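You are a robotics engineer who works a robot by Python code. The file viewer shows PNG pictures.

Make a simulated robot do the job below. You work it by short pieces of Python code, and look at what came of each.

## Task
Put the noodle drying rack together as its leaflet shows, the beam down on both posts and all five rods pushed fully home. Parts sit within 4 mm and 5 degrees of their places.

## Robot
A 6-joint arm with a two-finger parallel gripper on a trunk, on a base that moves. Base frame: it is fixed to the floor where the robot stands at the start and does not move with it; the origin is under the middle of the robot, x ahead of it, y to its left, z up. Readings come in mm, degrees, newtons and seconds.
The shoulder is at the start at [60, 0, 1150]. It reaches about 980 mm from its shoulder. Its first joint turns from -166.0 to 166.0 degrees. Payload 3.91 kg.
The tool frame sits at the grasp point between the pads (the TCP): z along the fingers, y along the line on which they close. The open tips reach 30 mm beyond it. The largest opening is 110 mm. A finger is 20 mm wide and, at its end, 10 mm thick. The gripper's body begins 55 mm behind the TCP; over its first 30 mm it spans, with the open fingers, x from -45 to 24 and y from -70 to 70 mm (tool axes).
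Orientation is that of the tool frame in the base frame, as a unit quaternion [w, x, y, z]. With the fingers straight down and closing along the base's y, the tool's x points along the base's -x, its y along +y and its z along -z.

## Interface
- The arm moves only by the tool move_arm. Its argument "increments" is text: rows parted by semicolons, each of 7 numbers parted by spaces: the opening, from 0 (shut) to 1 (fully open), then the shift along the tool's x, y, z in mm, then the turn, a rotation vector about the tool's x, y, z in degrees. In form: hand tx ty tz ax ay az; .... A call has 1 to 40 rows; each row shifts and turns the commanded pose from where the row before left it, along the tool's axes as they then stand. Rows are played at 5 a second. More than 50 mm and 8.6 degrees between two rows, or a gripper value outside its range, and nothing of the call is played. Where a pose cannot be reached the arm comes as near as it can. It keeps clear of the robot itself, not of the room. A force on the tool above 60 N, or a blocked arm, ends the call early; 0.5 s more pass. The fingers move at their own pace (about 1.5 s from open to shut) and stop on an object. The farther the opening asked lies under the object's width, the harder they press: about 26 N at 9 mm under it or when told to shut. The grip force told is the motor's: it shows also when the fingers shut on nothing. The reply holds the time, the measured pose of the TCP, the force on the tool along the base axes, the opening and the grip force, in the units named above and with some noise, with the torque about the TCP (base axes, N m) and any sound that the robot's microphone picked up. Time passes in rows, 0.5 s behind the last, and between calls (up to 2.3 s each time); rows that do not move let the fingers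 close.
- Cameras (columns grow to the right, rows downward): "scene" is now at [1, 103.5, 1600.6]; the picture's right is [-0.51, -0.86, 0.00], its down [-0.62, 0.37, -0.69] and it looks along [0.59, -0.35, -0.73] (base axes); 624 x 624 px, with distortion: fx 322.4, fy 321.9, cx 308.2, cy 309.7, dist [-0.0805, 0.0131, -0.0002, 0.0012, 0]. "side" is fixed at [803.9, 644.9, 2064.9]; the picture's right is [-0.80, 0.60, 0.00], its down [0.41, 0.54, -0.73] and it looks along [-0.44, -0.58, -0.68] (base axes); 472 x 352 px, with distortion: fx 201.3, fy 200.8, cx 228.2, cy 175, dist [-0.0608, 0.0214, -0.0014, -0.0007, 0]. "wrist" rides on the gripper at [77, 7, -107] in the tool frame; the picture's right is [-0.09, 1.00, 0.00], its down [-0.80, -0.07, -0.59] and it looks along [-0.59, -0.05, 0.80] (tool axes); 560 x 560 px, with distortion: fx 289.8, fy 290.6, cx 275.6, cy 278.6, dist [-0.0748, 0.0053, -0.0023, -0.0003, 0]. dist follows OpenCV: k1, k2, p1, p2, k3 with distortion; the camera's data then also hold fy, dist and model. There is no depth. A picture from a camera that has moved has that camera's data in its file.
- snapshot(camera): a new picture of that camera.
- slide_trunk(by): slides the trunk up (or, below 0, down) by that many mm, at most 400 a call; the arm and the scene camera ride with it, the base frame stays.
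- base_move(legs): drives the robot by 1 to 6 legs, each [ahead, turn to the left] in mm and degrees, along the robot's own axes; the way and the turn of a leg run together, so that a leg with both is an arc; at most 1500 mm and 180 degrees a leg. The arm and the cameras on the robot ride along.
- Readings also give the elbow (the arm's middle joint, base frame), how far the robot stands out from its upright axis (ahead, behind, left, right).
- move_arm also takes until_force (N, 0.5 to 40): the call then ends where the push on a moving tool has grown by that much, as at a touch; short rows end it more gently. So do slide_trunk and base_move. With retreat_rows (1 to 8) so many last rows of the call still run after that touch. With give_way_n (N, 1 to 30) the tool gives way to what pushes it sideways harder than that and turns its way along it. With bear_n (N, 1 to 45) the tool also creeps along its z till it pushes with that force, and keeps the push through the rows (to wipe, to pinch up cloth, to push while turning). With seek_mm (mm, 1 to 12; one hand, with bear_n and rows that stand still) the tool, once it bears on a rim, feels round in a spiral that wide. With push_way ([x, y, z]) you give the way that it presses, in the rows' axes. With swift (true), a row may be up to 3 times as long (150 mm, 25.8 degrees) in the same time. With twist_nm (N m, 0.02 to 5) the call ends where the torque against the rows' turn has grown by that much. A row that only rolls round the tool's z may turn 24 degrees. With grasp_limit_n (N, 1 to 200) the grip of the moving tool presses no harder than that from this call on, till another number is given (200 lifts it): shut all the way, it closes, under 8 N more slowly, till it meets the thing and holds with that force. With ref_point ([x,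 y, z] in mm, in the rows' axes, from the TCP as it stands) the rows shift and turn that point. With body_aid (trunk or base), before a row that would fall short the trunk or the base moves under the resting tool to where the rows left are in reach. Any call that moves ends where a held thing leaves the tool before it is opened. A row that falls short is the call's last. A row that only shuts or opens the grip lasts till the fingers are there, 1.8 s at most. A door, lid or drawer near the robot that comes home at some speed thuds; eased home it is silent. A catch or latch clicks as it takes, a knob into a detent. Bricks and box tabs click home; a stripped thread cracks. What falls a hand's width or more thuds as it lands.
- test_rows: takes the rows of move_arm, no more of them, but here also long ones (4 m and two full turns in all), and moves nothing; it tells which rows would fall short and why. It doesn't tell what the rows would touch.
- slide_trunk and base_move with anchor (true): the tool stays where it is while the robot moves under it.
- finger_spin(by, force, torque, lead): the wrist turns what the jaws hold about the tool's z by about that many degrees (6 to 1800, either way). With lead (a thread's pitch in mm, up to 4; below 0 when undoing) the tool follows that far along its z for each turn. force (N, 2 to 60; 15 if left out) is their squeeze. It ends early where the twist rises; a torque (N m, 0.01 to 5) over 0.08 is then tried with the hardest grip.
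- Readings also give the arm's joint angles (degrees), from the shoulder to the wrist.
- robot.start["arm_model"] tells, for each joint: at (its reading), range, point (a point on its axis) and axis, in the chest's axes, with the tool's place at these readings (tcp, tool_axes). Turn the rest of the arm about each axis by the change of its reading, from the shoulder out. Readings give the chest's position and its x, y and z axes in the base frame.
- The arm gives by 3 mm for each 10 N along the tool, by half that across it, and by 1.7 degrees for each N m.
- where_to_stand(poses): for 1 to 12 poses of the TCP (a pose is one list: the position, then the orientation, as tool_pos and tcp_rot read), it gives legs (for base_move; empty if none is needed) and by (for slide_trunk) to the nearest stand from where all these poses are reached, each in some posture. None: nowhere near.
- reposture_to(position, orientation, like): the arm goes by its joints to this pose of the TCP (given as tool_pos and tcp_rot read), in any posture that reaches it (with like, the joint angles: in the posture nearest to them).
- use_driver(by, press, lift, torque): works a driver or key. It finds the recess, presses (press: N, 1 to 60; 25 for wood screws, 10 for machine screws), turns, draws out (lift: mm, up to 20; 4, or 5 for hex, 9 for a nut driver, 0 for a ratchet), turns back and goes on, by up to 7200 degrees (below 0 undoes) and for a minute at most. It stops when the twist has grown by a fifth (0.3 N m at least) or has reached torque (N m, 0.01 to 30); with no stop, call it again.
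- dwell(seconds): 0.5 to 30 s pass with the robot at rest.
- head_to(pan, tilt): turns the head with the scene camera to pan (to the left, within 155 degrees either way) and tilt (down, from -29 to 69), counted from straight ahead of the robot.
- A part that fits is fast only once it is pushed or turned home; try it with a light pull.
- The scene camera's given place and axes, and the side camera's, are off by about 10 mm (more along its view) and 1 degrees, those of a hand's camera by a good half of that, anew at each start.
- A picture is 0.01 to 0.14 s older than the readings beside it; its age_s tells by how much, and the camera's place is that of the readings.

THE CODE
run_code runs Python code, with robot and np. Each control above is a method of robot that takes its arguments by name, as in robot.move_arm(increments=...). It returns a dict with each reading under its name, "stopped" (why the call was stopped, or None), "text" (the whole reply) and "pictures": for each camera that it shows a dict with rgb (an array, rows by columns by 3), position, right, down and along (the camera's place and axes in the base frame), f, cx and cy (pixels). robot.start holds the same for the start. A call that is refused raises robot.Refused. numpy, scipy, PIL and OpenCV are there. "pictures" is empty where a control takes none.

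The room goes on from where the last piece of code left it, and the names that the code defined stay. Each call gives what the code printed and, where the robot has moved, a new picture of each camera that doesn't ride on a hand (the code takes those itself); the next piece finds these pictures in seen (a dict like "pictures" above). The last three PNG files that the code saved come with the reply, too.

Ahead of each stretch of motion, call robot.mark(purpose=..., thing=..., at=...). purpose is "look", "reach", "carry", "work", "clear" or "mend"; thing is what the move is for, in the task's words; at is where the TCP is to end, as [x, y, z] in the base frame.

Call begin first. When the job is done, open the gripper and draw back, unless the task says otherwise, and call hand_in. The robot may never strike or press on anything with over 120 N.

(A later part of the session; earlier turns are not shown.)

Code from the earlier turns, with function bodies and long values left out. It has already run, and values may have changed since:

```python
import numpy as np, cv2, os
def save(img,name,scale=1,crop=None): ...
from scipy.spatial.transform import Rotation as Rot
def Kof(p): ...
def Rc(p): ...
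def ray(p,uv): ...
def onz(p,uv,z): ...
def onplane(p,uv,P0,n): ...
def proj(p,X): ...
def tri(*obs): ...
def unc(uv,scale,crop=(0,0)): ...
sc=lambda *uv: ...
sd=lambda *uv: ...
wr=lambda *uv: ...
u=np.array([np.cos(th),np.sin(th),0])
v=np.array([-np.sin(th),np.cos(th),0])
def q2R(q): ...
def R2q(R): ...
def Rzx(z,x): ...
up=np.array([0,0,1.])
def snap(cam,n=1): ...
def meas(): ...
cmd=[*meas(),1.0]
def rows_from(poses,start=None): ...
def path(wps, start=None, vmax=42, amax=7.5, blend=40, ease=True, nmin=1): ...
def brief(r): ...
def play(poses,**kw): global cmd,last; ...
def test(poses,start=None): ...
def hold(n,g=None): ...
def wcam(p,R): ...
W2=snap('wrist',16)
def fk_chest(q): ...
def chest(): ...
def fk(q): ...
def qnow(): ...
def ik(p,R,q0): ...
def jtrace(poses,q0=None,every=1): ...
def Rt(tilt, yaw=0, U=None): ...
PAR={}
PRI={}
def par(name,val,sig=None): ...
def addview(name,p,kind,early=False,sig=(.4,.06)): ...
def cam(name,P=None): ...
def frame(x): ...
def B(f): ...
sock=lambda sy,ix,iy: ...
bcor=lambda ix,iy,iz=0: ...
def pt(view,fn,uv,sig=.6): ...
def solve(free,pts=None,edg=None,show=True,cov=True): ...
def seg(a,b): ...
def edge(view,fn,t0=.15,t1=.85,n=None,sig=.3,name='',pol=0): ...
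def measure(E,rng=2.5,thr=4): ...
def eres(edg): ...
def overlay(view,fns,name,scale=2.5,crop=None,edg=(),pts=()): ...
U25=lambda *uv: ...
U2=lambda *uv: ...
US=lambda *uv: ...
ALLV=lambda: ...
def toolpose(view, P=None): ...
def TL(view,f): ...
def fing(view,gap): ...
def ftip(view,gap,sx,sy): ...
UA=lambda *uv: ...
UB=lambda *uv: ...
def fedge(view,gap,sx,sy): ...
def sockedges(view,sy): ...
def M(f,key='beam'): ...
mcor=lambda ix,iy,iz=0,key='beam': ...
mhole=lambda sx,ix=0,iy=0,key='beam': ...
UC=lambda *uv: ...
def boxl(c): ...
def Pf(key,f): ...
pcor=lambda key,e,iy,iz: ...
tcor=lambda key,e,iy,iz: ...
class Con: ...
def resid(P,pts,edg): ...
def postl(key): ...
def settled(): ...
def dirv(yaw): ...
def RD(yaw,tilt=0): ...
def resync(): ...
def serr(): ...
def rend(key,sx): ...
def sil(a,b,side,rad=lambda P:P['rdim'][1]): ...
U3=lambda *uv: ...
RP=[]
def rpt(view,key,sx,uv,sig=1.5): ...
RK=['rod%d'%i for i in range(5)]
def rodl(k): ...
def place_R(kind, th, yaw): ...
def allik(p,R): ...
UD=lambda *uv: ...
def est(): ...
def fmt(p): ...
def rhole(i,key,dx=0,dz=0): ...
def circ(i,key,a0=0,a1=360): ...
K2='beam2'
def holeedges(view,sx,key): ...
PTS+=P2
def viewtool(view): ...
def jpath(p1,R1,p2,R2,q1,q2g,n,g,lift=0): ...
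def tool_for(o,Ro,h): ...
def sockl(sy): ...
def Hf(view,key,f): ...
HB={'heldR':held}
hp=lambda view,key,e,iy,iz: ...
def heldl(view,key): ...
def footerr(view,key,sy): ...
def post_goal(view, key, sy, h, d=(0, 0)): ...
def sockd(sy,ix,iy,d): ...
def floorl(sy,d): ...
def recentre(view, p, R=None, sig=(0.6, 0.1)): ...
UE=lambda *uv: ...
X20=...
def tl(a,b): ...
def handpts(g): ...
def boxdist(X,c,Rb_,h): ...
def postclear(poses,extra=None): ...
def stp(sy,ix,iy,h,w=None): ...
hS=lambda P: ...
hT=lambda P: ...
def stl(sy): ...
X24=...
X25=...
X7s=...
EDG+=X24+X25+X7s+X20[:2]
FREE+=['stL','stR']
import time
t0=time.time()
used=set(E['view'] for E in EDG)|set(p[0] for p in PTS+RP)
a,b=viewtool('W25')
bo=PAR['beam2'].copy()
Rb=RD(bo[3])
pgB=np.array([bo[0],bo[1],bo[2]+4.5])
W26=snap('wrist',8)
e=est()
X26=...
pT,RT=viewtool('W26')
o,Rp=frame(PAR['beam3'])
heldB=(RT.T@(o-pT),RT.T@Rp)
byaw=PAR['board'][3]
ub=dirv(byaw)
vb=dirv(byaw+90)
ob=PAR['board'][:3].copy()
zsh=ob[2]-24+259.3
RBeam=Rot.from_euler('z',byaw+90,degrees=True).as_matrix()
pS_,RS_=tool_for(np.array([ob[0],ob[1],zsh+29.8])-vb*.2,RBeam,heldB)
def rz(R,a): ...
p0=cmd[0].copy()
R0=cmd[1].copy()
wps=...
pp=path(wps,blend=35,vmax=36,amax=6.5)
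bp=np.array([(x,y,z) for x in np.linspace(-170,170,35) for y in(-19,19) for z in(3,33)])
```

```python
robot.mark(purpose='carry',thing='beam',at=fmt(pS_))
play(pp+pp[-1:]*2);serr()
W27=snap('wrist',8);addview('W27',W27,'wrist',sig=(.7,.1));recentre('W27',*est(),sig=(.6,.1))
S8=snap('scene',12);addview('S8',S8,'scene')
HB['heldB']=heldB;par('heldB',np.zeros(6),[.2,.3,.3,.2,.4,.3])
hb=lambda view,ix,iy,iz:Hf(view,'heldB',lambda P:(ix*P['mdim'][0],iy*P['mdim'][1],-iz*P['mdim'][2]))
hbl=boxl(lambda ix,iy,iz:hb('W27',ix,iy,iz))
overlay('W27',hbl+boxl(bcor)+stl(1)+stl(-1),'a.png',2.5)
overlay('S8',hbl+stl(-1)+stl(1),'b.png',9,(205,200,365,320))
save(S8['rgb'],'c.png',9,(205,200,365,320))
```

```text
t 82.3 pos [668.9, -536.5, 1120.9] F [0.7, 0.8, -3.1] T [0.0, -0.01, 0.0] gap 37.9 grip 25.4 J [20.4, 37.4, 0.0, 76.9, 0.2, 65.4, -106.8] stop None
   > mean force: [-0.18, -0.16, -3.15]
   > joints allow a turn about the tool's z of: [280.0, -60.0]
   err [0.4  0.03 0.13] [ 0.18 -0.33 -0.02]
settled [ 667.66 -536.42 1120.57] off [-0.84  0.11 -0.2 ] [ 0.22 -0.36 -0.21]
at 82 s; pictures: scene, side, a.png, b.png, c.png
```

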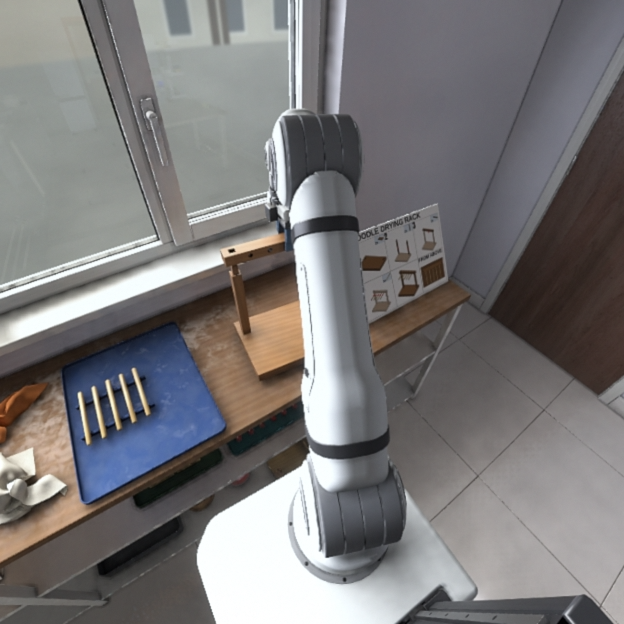

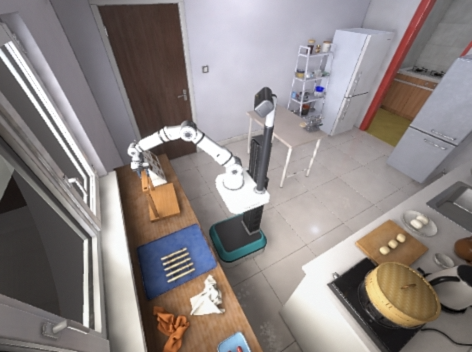

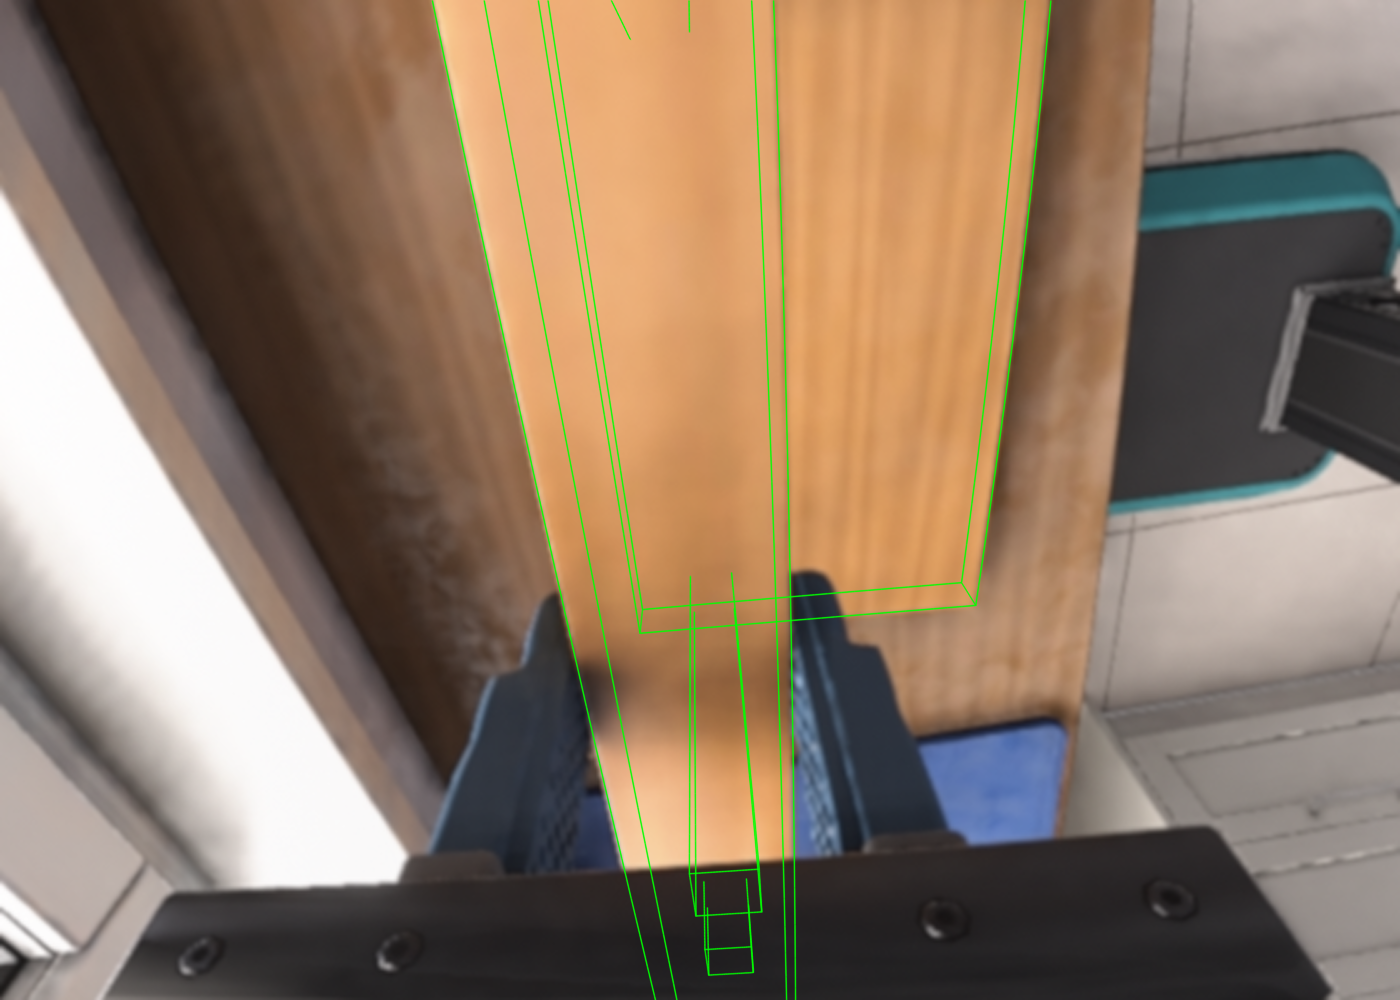

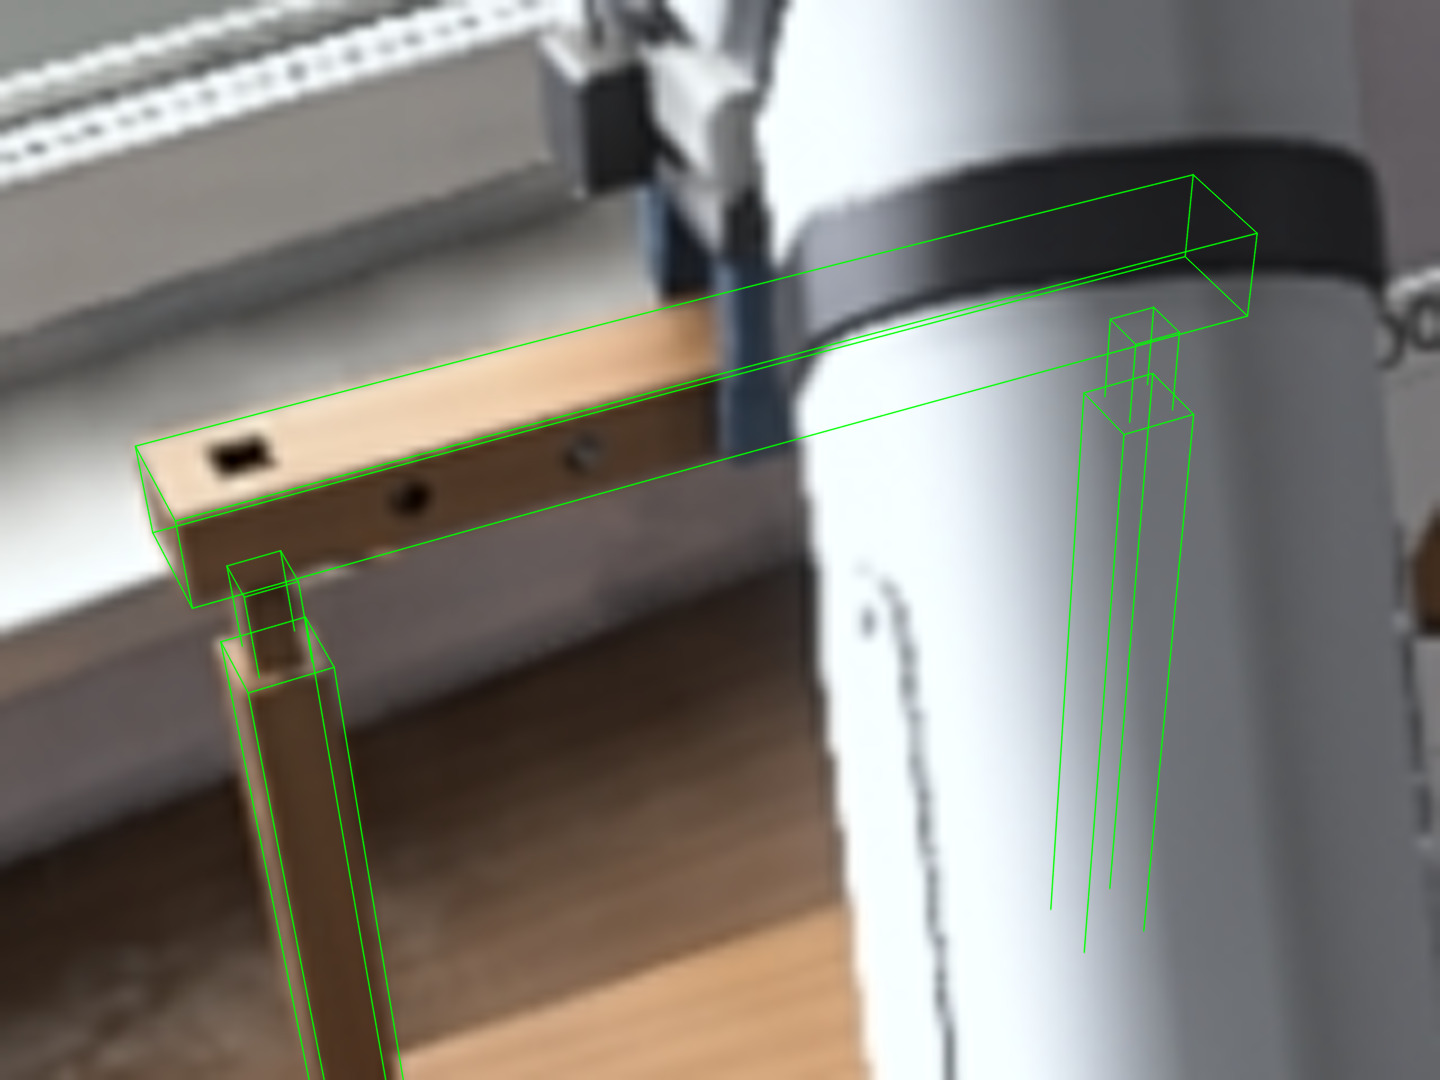

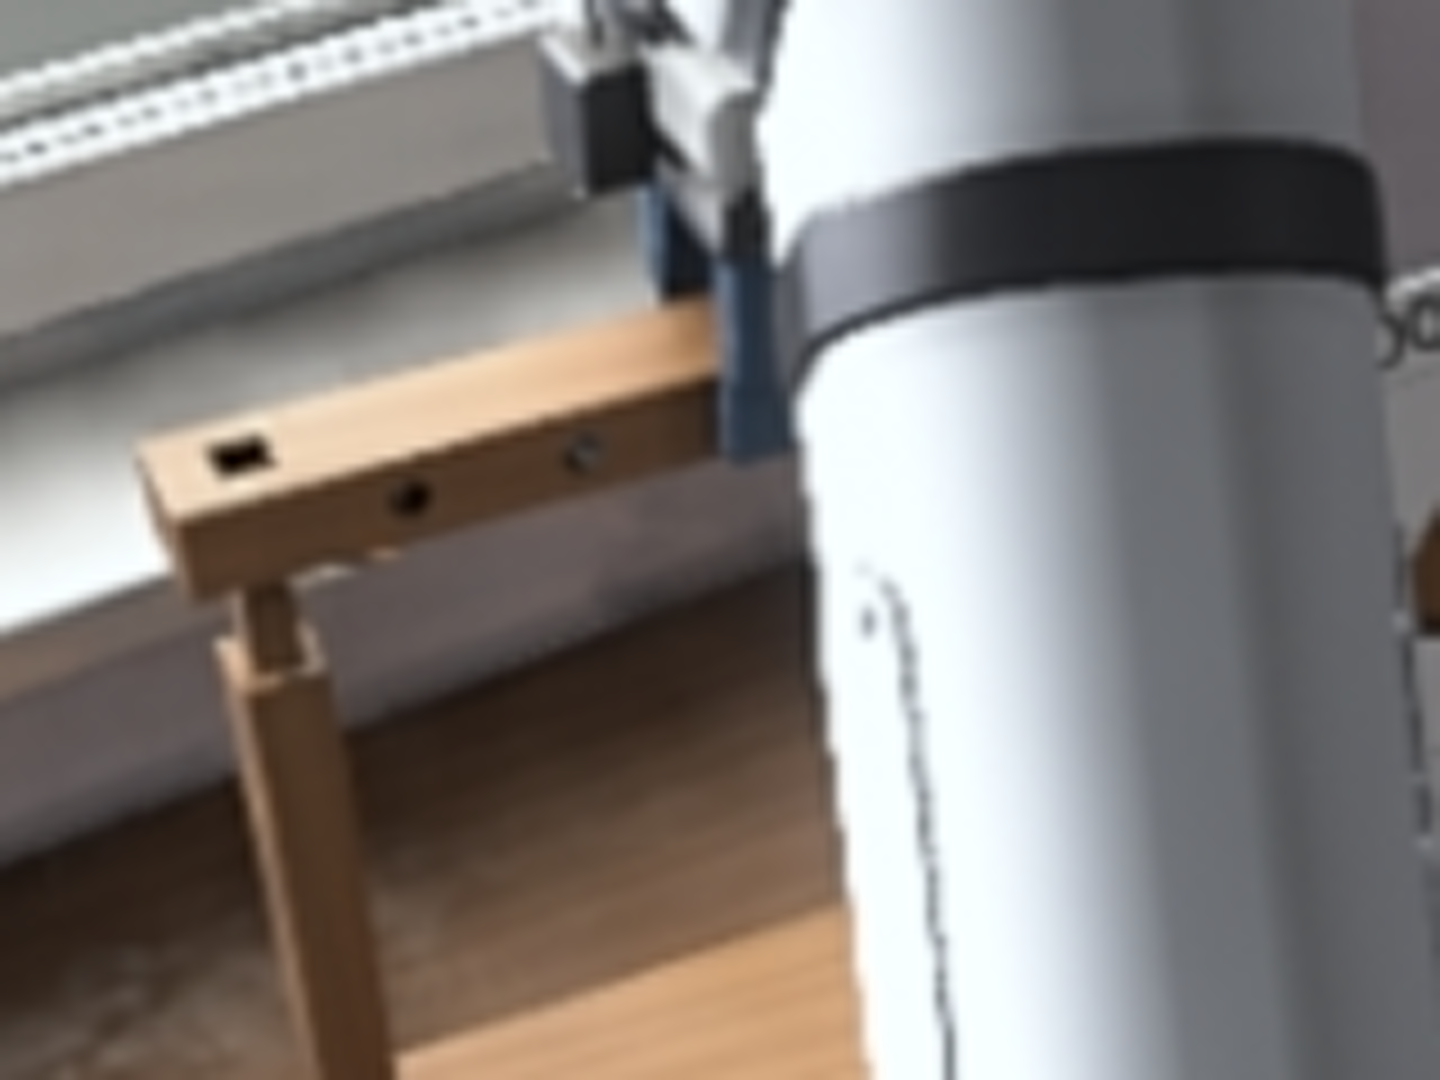

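```python
vw='W27'
X27=[edge(vw,seg(bcor(-1,-1),bcor(-1,1)),.25,.97,name='near'),edge(vw,seg(bcor(-1,1),bcor(1,1)),.03,.35,name='L'),
 edge(vw,seg(hb(vw,-1,-1,0),hb(vw,1,-1,0)),.26,.44,name='bR'),edge(vw,seg(hb(vw,-1,1,0),hb(vw,1,1,0)),.26,.44,name='bL'),edge(vw,seg(hb(vw,-1,-1,0),hb(vw,1,-1,0)),.58,.65,name='bR2'),edge(vw,seg(hb(vw,-1,1,0),hb(vw,1,1,0)),.58,.65,name='bL2')]
for E in X27:measure(E,3,3)
solve(['v_W27','heldB'],[],X27,show=2);eres(X27)
hB=lambda f:Hf(vw,'heldB',f)(PAR)
Rb_=frame(PAR['board'])[1]
es=[]
for sy in(-1,1):
    Xh=hB(lambda P:(sy*P['bdim'][0],0,-P['mdim'][2]));Xt=stp(sy,0,0,hT)(PAR);es.append(Rb_.T@(Xh-Xt));print(sy,es[-1])
X0=hB(lambda P:(0,0,0));Rh=np.array([hB(lambda P:(100,0,0))-X0,hB(lambda P:(0,100,0))-X0,hB(lambda P:(0,0,100))-X0]).T/100
dR=RBeam@Rh.T;print('rot',np.degrees(Rot.from_matrix(dR).as_rotvec()))
dR=Rot.from_matrix(dR).as_matrix();m=(es[0]+es[1])/2
pG=cmd[0]-Rb_@m;RG=dR@cmd[1];print(pG)
play([(pG+up*h,RG,0) for h in(5,2.5,1,0,-1.2,-2.4,-3.6,-5,-6.5,-8,-10)],until_force=4)
serr()
S9=snap('scene',12);save(S9['rgb'],'c.png',9,(205,200,365,320))
```

```text
rms 0.91
v_W27 [-0.54  0.16 -0.11  0.06  0.12 -0.08] +- [0.52 0.51 0.59 0.06 0.07 0.08]
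heldB [-0.   -0.21  0.23 -0.02 -0.01 -0.18] +- [0.2  0.05 0.21 0.2  0.24 0.06]
W27 near 20 -0.03 0.17 | W27 L 14 0.02 0.08 | W27 bR 20 -0.03 0.08 | W27 bL 20 0.17 1.03 | W27 bR2 8 0.26 1.20 | W27 bL2 9 -0.14 0.24 | 
-1 [-0.92 -0.6   8.42]
1 [ 0.35 -0.3   9.76]
rot [-0.19  0.31  0.25]
[ 668.9  -536.17 1111.68]
t 84.9 pos [669.3, -537.2, 1103.7] F [0.2, 0.1, -2.6] T [0.0, 0.0, 0.01] gap 37.9 grip 25.5 J [20.2, 38.5, 0.0, 77.8, -0.4, 63.5, -106.9] stop None
   > joints allow a turn about the tool's z of: [280.0, -60.0]
   err [ 0.4  -1.03  2.02] [ 0.02 -0.18  0.2 ]
settled [ 668.5  -537.53 1104.45] off [-0.39 -1.36  2.77] [ 0.01 -0.2   0.  ]
at 85 s; pictures: scene, side, c.png
```

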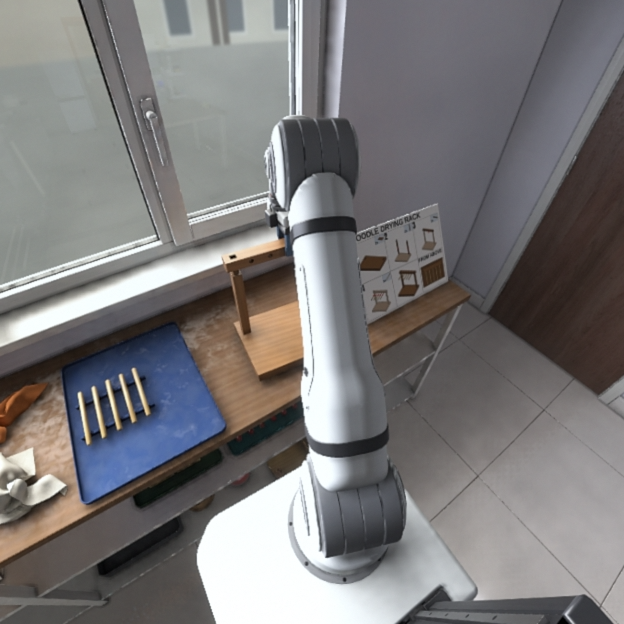

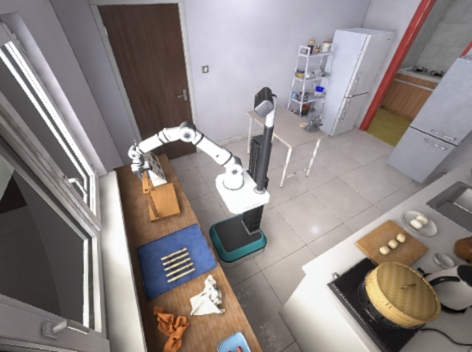

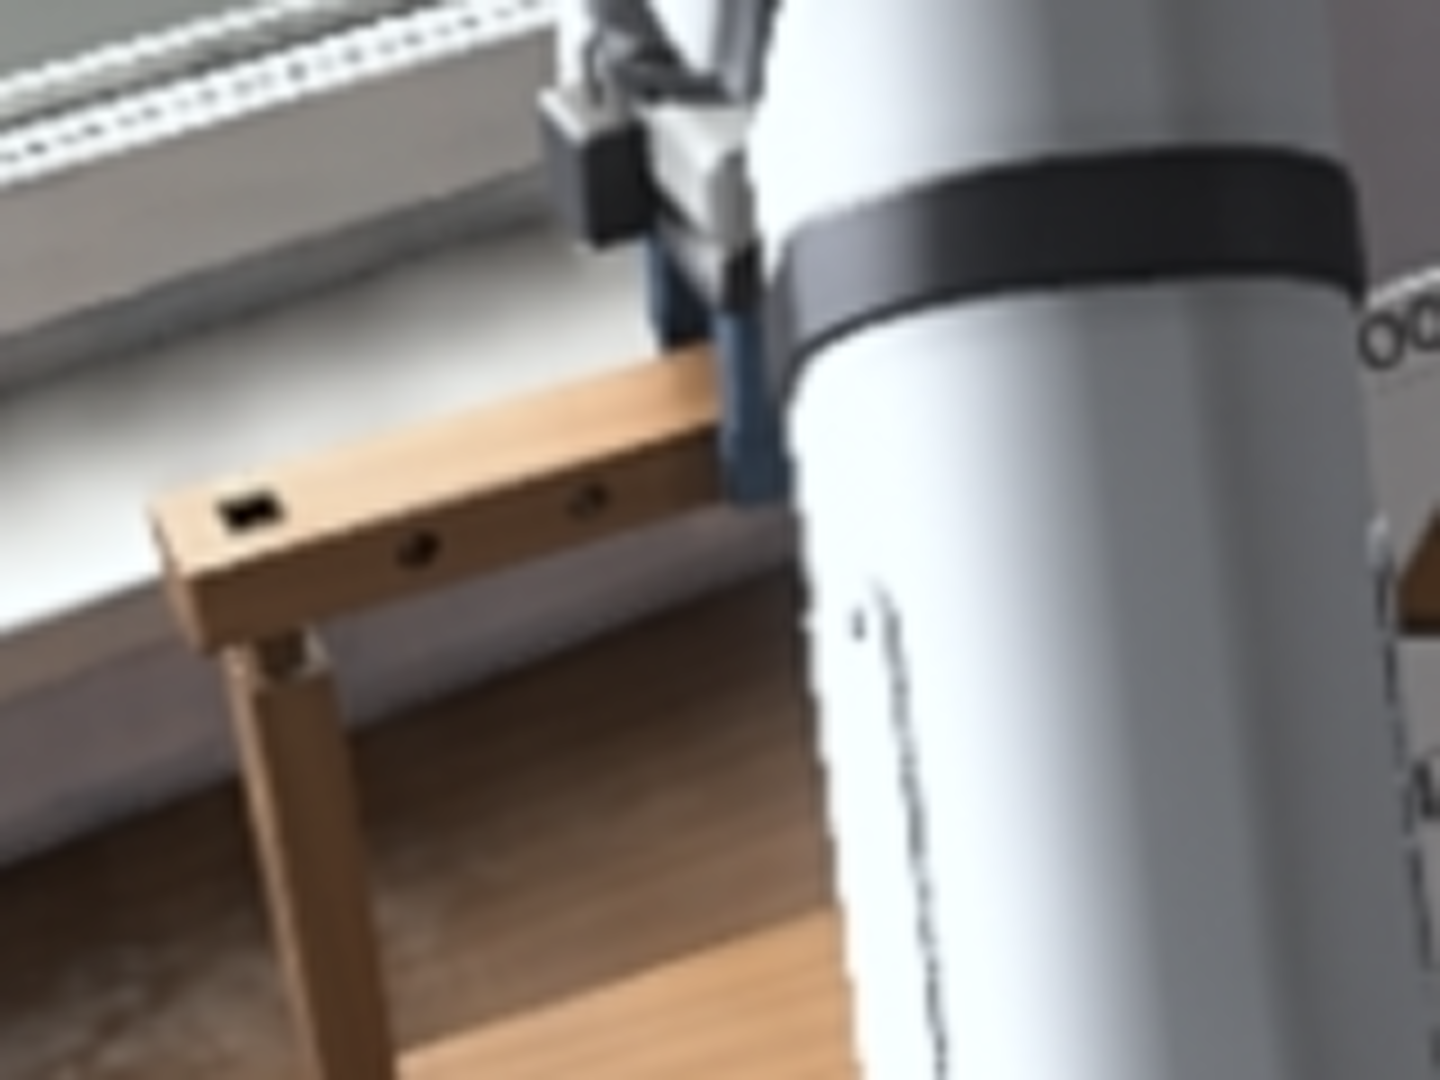

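```python
robot.mark(purpose='work',thing='beam',at=fmt(pS_))
play([(pG-up*h,RG,0) for h in(13,17,21,24,27,29,31,33,35,37,39,41,43,45)],until_force=22)
serr();print('seat expected',pS_[2])
S10=snap('scene',12);addview('S10',S10,'scene')
W28=snap('wrist',8);addview('W28',W28,'wrist',sig=(.7,.1));recentre('W28',*est(),sig=(.6,.1))
save(S10['rgb'],'c.png',9,(205,200,365,320))
save(snap('side',12)['rgb'],'d.png',12,(115,135,195,230))
```

```text
t 88.3 pos [667.7, -537.6, 1082.5] F [-0.4, 0.7, -0.1] T [-0.01, 0.09, 0.01] gap 37.9 grip 25.8 J [20.1, 39.8, 0.0, 79.1, -0.4, 61.0, -106.8] stop stopped in row 14: the force on the tool changed by as much as was asked; the commanded pose now lies on the row's line, as far along as the tool got
   > joints allow a turn about the tool's z of: [280.0, -60.0]
   > stopped in row 14: the force on the tool changed by as much as was asked; the commanded pose now lies on the row's line, as far along as the tool got
settled [ 668.8  -537.56 1082.74] off [1.1  0.04 0.24] [-0.09 -0.01 -0.13]
seat expected 1082.7698286719835
at 88 s; pictures: scene, side, c.png, d.png
```

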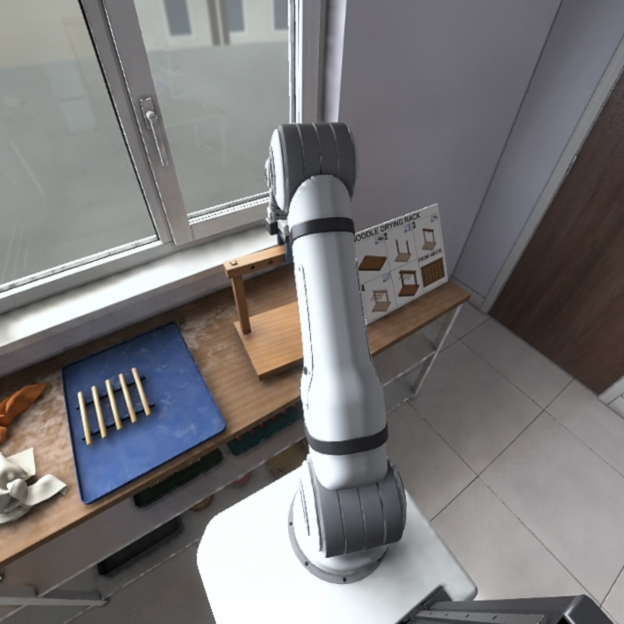

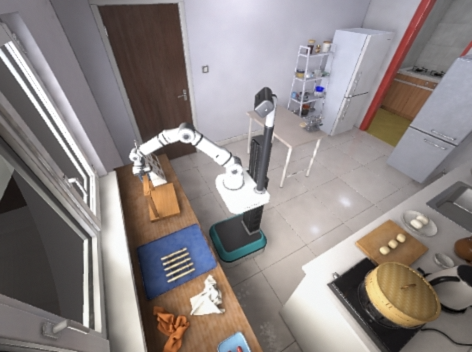

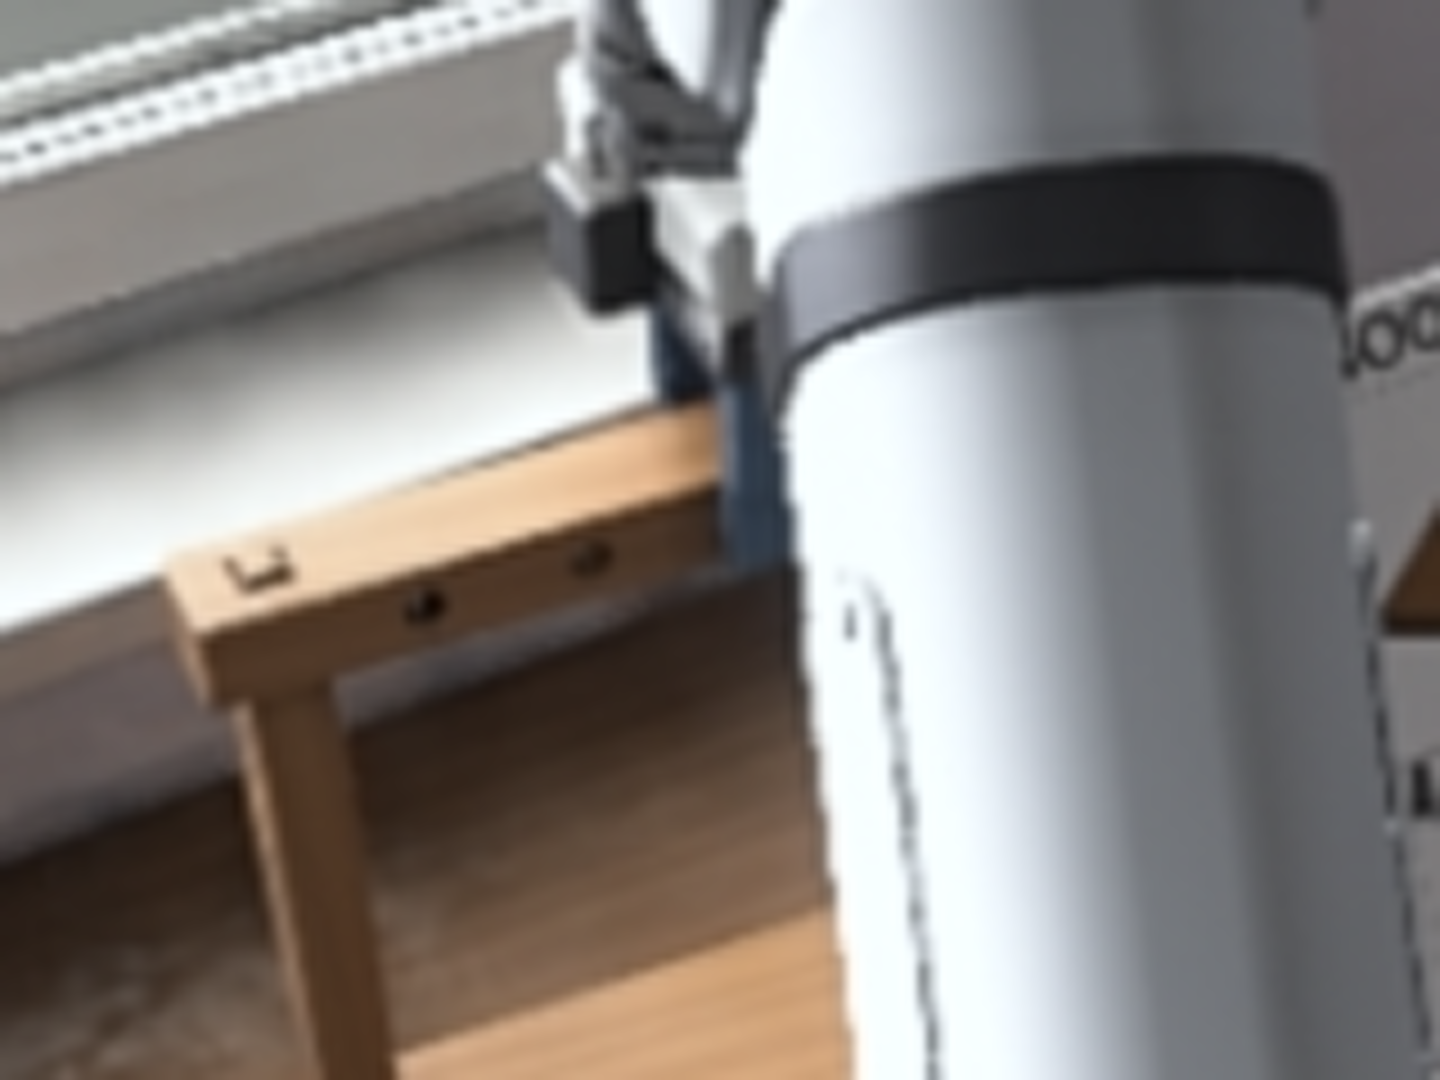

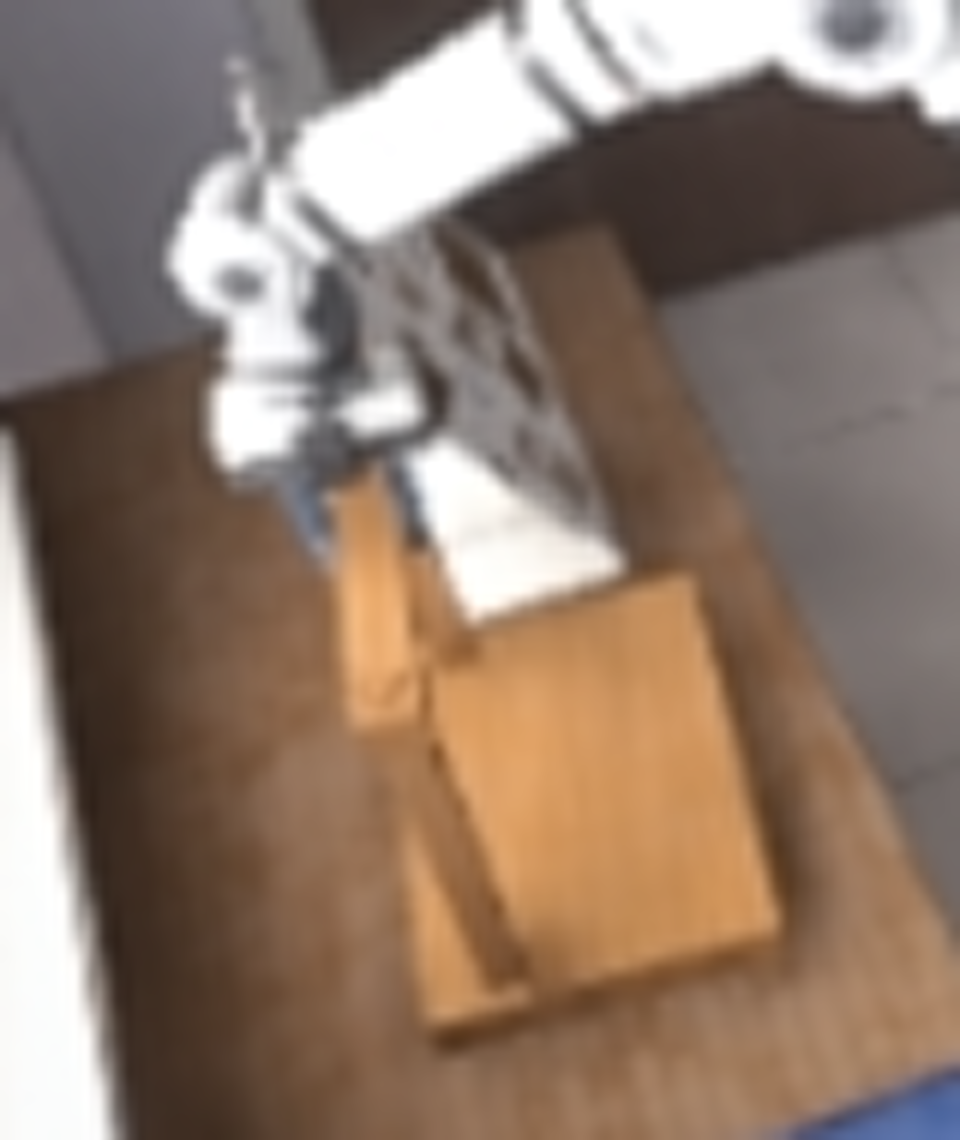

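```python
def lf(x,y):
    a=unc((x,y),6,(270,190));uv=(559-a[0],329-a[1])
    return cv2.undistortPoints(np.array([[uv]],float),Kof(W2),np.array(W2['dist'],float))[0,0]
H=cv2.getPerspectiveTransform(np.float32([lf(747,206),lf(1359,105),lf(1494,581),lf(845,726)]),np.float32([[-170,50],[170,50],[170,-170],[-170,-170]]))
for nm,uv in dict(root1=(905,343),tip1=(970,675),root3=(1102,308),tip3=(1176,634),root5=(1293,274),tip5=(1371,589),holeL=(813,311),holeR=(1348,217)).items():
    print(nm,cv2.perspectiveTransform(np.float32([[lf(*uv)]]),H)[0,0])
for k in RK:print(k,PAR[k])
THR=15;LT=60
def rodgrasp(k):
    q=PAR[k];ax=dirv(q[3]);tip=q[:3]+ax*PAR['rdim'][0]
    return tip-ax*(LT+15.3*np.tan(np.radians(THR)))+up*15.3,RD(q[3],THR)
def holepos(i): return np.array([ob[0],ob[1],zsh+15])-ub*19+vb*(52.1*i-.3)
for k in RK:print(allik(*rodgrasp(k)))
RI=RD(byaw,THR)
for i in(-2,2):print(allik(holepos(i)-ub*75+up*15,RI))
cmd[0],cmd[1]=est();p0=cmd[0].copy();R0=cmd[1].copy()
pg,Rg=rodgrasp('rod0')
wps=[(p0+up*58,R0,.55),(p0+up*62+vb*110-ub*50,rz(R0,-35),.45),(np.array([pg[0]-30,pg[1]-150,1040]),RD(byaw+15,8),.3),(pg+up*85,Rg,.26),(pg+up*42,Rg,.26)]
pp=path(wps,start=(p0,R0,.55),blend=35,vmax=42,amax=7.5)
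def rackclear(poses,extra=None):
    o,Rb_=frame(PAR['board']);out=[]
    for p,R,g in poses:
        H=handpts(g) if extra is None else np.vstack([handpts(g),extra]);X=p+H@R.T
        d=[boxdist(X,sock(sy,0,0)(PAR)+up*132,Rb_,np.array([13,13,133])).min() for sy in(-1,1)]
        d.append(boxdist(X,np.array([o[0],o[1],zsh+15]),Rb_,np.array([19,170,15])).min())
        out.append(min(d))
    return np.array(out).round(0)
print(len(pp),rackclear(pp));jtrace(pp,every=3);test(pp)
```

```text
root1 [-104.81  -19.68]
tip1 [-106.41 -159.74]
root3 [ -0.19 -19.55]
tip3 [  -1.55 -160.78]
root5 [106.17 -20.56]
tip5 [ 103.56 -160.8 ]
holeL [-147.42    0.32]
holeR [145.26  -0.09]
rod0 [731.94 -54.36 803.88  -9.27]
rod1 [737.33 -17.3  803.89  -9.54]
rod2 [743.63  19.75 803.88  -9.37]
rod3 [749.15  58.48 803.88 -10.44]
rod4 [756.41  95.1  803.87  -9.94]
[array([-27.3 ,  59.43,  91.28, -21.72,  16.7 ,  44.43]), array([ -27.32,   59.43,   91.26,  158.26,  -16.72, -135.53])]
[array([-30.64,  60.79,  87.63, -21.26,  19.49,  47.22]), array([ -30.66,   60.79,   87.62,  158.72,  -19.5 , -132.74])]
[array([-33.74,  62.51,  83.19, -20.17,  22.6 ,  48.69]), array([ -33.75,   62.51,   83.17,  159.81,  -22.62, -131.28])]
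[array([-36.87,  64.6 ,  77.94, -19.49,  26.41,  51.69]), array([ -36.89,   64.6 ,   77.92,  160.49,  -26.43, -128.29])]
[array([-39.5 ,  67.12,  71.77, -18.04,  30.29,  51.91]), array([ -39.51,   67.12,   71.75,  161.95,  -30.31, -128.07])]
[array([  35.74,   28.85,  100.39, -167.18,  -38.72,  138.36]), array([ 35.75,  28.85, 100.42,  12.85,  38.7 , -41.67])]
[array([ 13.25,  19.95, 115.24,   5.14,  30.13, -14.09]), array([  13.24,   19.95,  115.22, -174.89,  -30.15,  165.95])]
20 [ 11.  18.  31.  32.  33.  34.  32.  19.   2.  20.  53.  60.  87. 119. 151. 181. 212. 240. 252. 255.]
0 [ 668.25 -537.58 1097.06] [  20.28   38.93   78.32   -0.48   62.62 -106.91] e0.0 dq2
3 [ 661.64 -495.27 1142.04] [ 17.2   32.68  81.94  -0.49  65.38 -91.45] e0.0 dq9
6 [ 652.66 -418.57 1141.37] [ 10.87  26.91  91.65  -0.25  61.47 -63.34] e0.0 dq9
9 [ 684.11 -315.49 1093.65] [  0.35  28.2   97.8    1.76  50.53 -33.76] e0.0 dq10
12 [ 718.58 -210.69 1039.41] [-11.03  33.34  99.02   0.24  39.72  -2.23] e0.0 dq10
15 [ 738.09 -119.12  960.09] [-20.9   42.16  98.24  -6.58  28.02  19.78] e0.0 dq8
18 [750.44 -57.37 875.54] [-27.3   52.94  93.57 -17.55  20.64  40.04] e0.0 dq4
19 [750.44 -57.37 861.18] [-27.3   54.56  93.11 -18.52  19.55  41.07] e0.0 dq2
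every row is in reach
at 88 s; pictures: scene, side
```

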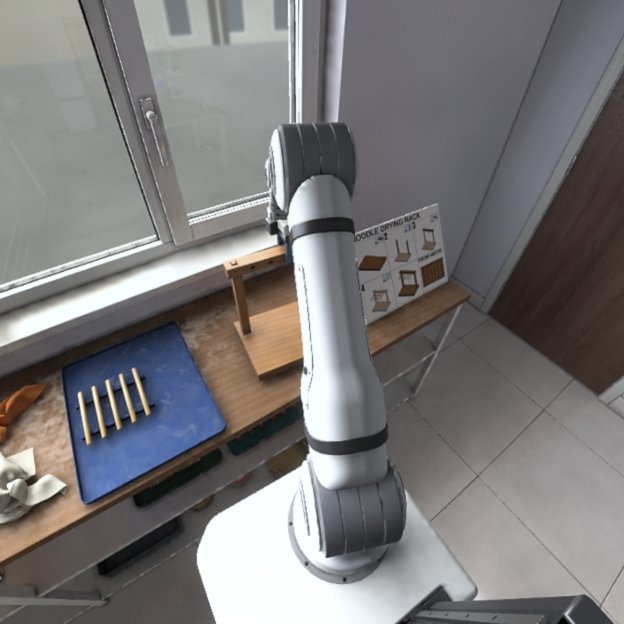

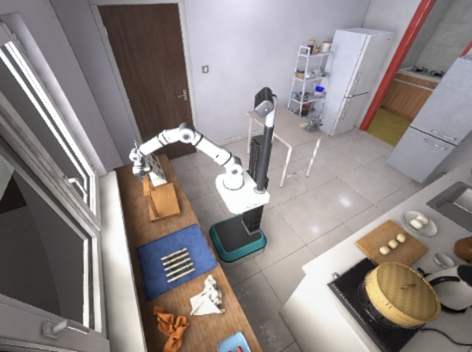

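```python
wps=[(p0+up*58,R0,.55),(p0+up*66+vb*190-ub*45,rz(R0,-42),.42),(np.array([pg[0]-25,pg[1]-105,1030]),RD(byaw+12,10),.28),(pg+up*85,Rg,.26),(pg+up*42,Rg,.26)]
pp=path(wps,start=(p0,R0,.55),blend=32,vmax=42,amax=7.5)
cl=rackclear(pp);print(len(pp),cl)
assert cl[2:].min()>20
robot.mark(purpose='clear',thing='beam',at=fmt(p0+up*58))
play([(p0,R0,.55),(p0,R0,.55)]+pp[:2])
robot.mark(purpose='reach',thing='first rod',at=fmt(pg))
play(pp[2:]+pp[-1:]);serr()
W29=snap('wrist',8);addview('W29',W29,'wrist',sig=(.7,.1));recentre('W29',*est(),sig=(.6,.1))
S11=snap('scene',12);addview('S11',S11,'scene');D4=snap('side',12)
par('beamT',[ob[0],ob[1],zsh+29.8,byaw+90]);KT='beamT'
overlay('W29',sum([rodl(k) for k in RK],[]),'a.png',2.5)
overlay('S11',boxl(lambda ix,iy,iz:mcor(ix,iy,iz,KT))+[circ(i,KT) for i in range(-2,3)]+stl(-1)[:4]+stl(1)[:4],'b.png',9,(205,215,370,345))
save(S11['rgb'],'c.png',9,(205,215,370,345))
```

```text
20 [ 11.  18.  32.  33.  34.  36.  37.  37.  28.  47.  76.  84. 109. 140. 167. 192. 219. 242. 252. 255.]
t 90.4 pos [667.5, -533.8, 1124.6] F [1.6, 0.5, 0.3] T [-0.02, 0.0, -0.02] gap 60.9 grip 0.0 J [19.9, 37.1, 0.0, 77.1, -0.4, 65.7, -106.1] stop None
   > joints allow a turn about the tool's z of: [270.0, -60.0]
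   err [-0.83  1.68  0.52] [ 0.07  0.16 -0.06]
t 94.4 pos [751.4, -58.1, 861.7] F [-0.4, 0.3, -0.3] T [-0.01, 0.04, 0.0] gap 28.9 grip 0.0 J [-27.3, 54.7, 0.0, 92.8, -18.7, 19.9, 41.2] stop None
   > joints allow a turn about the tool's z of: [130.0, -210.0]
   err [ 0.96 -0.73  0.52] [-0.25  0.14 -0.14]
settled [752.43 -58.13 860.  ] off [ 1.99 -0.75 -1.18] [-0.19  0.08 -0.12]
at 94 s; pictures: scene, side, a.png, b.png, c.png
```

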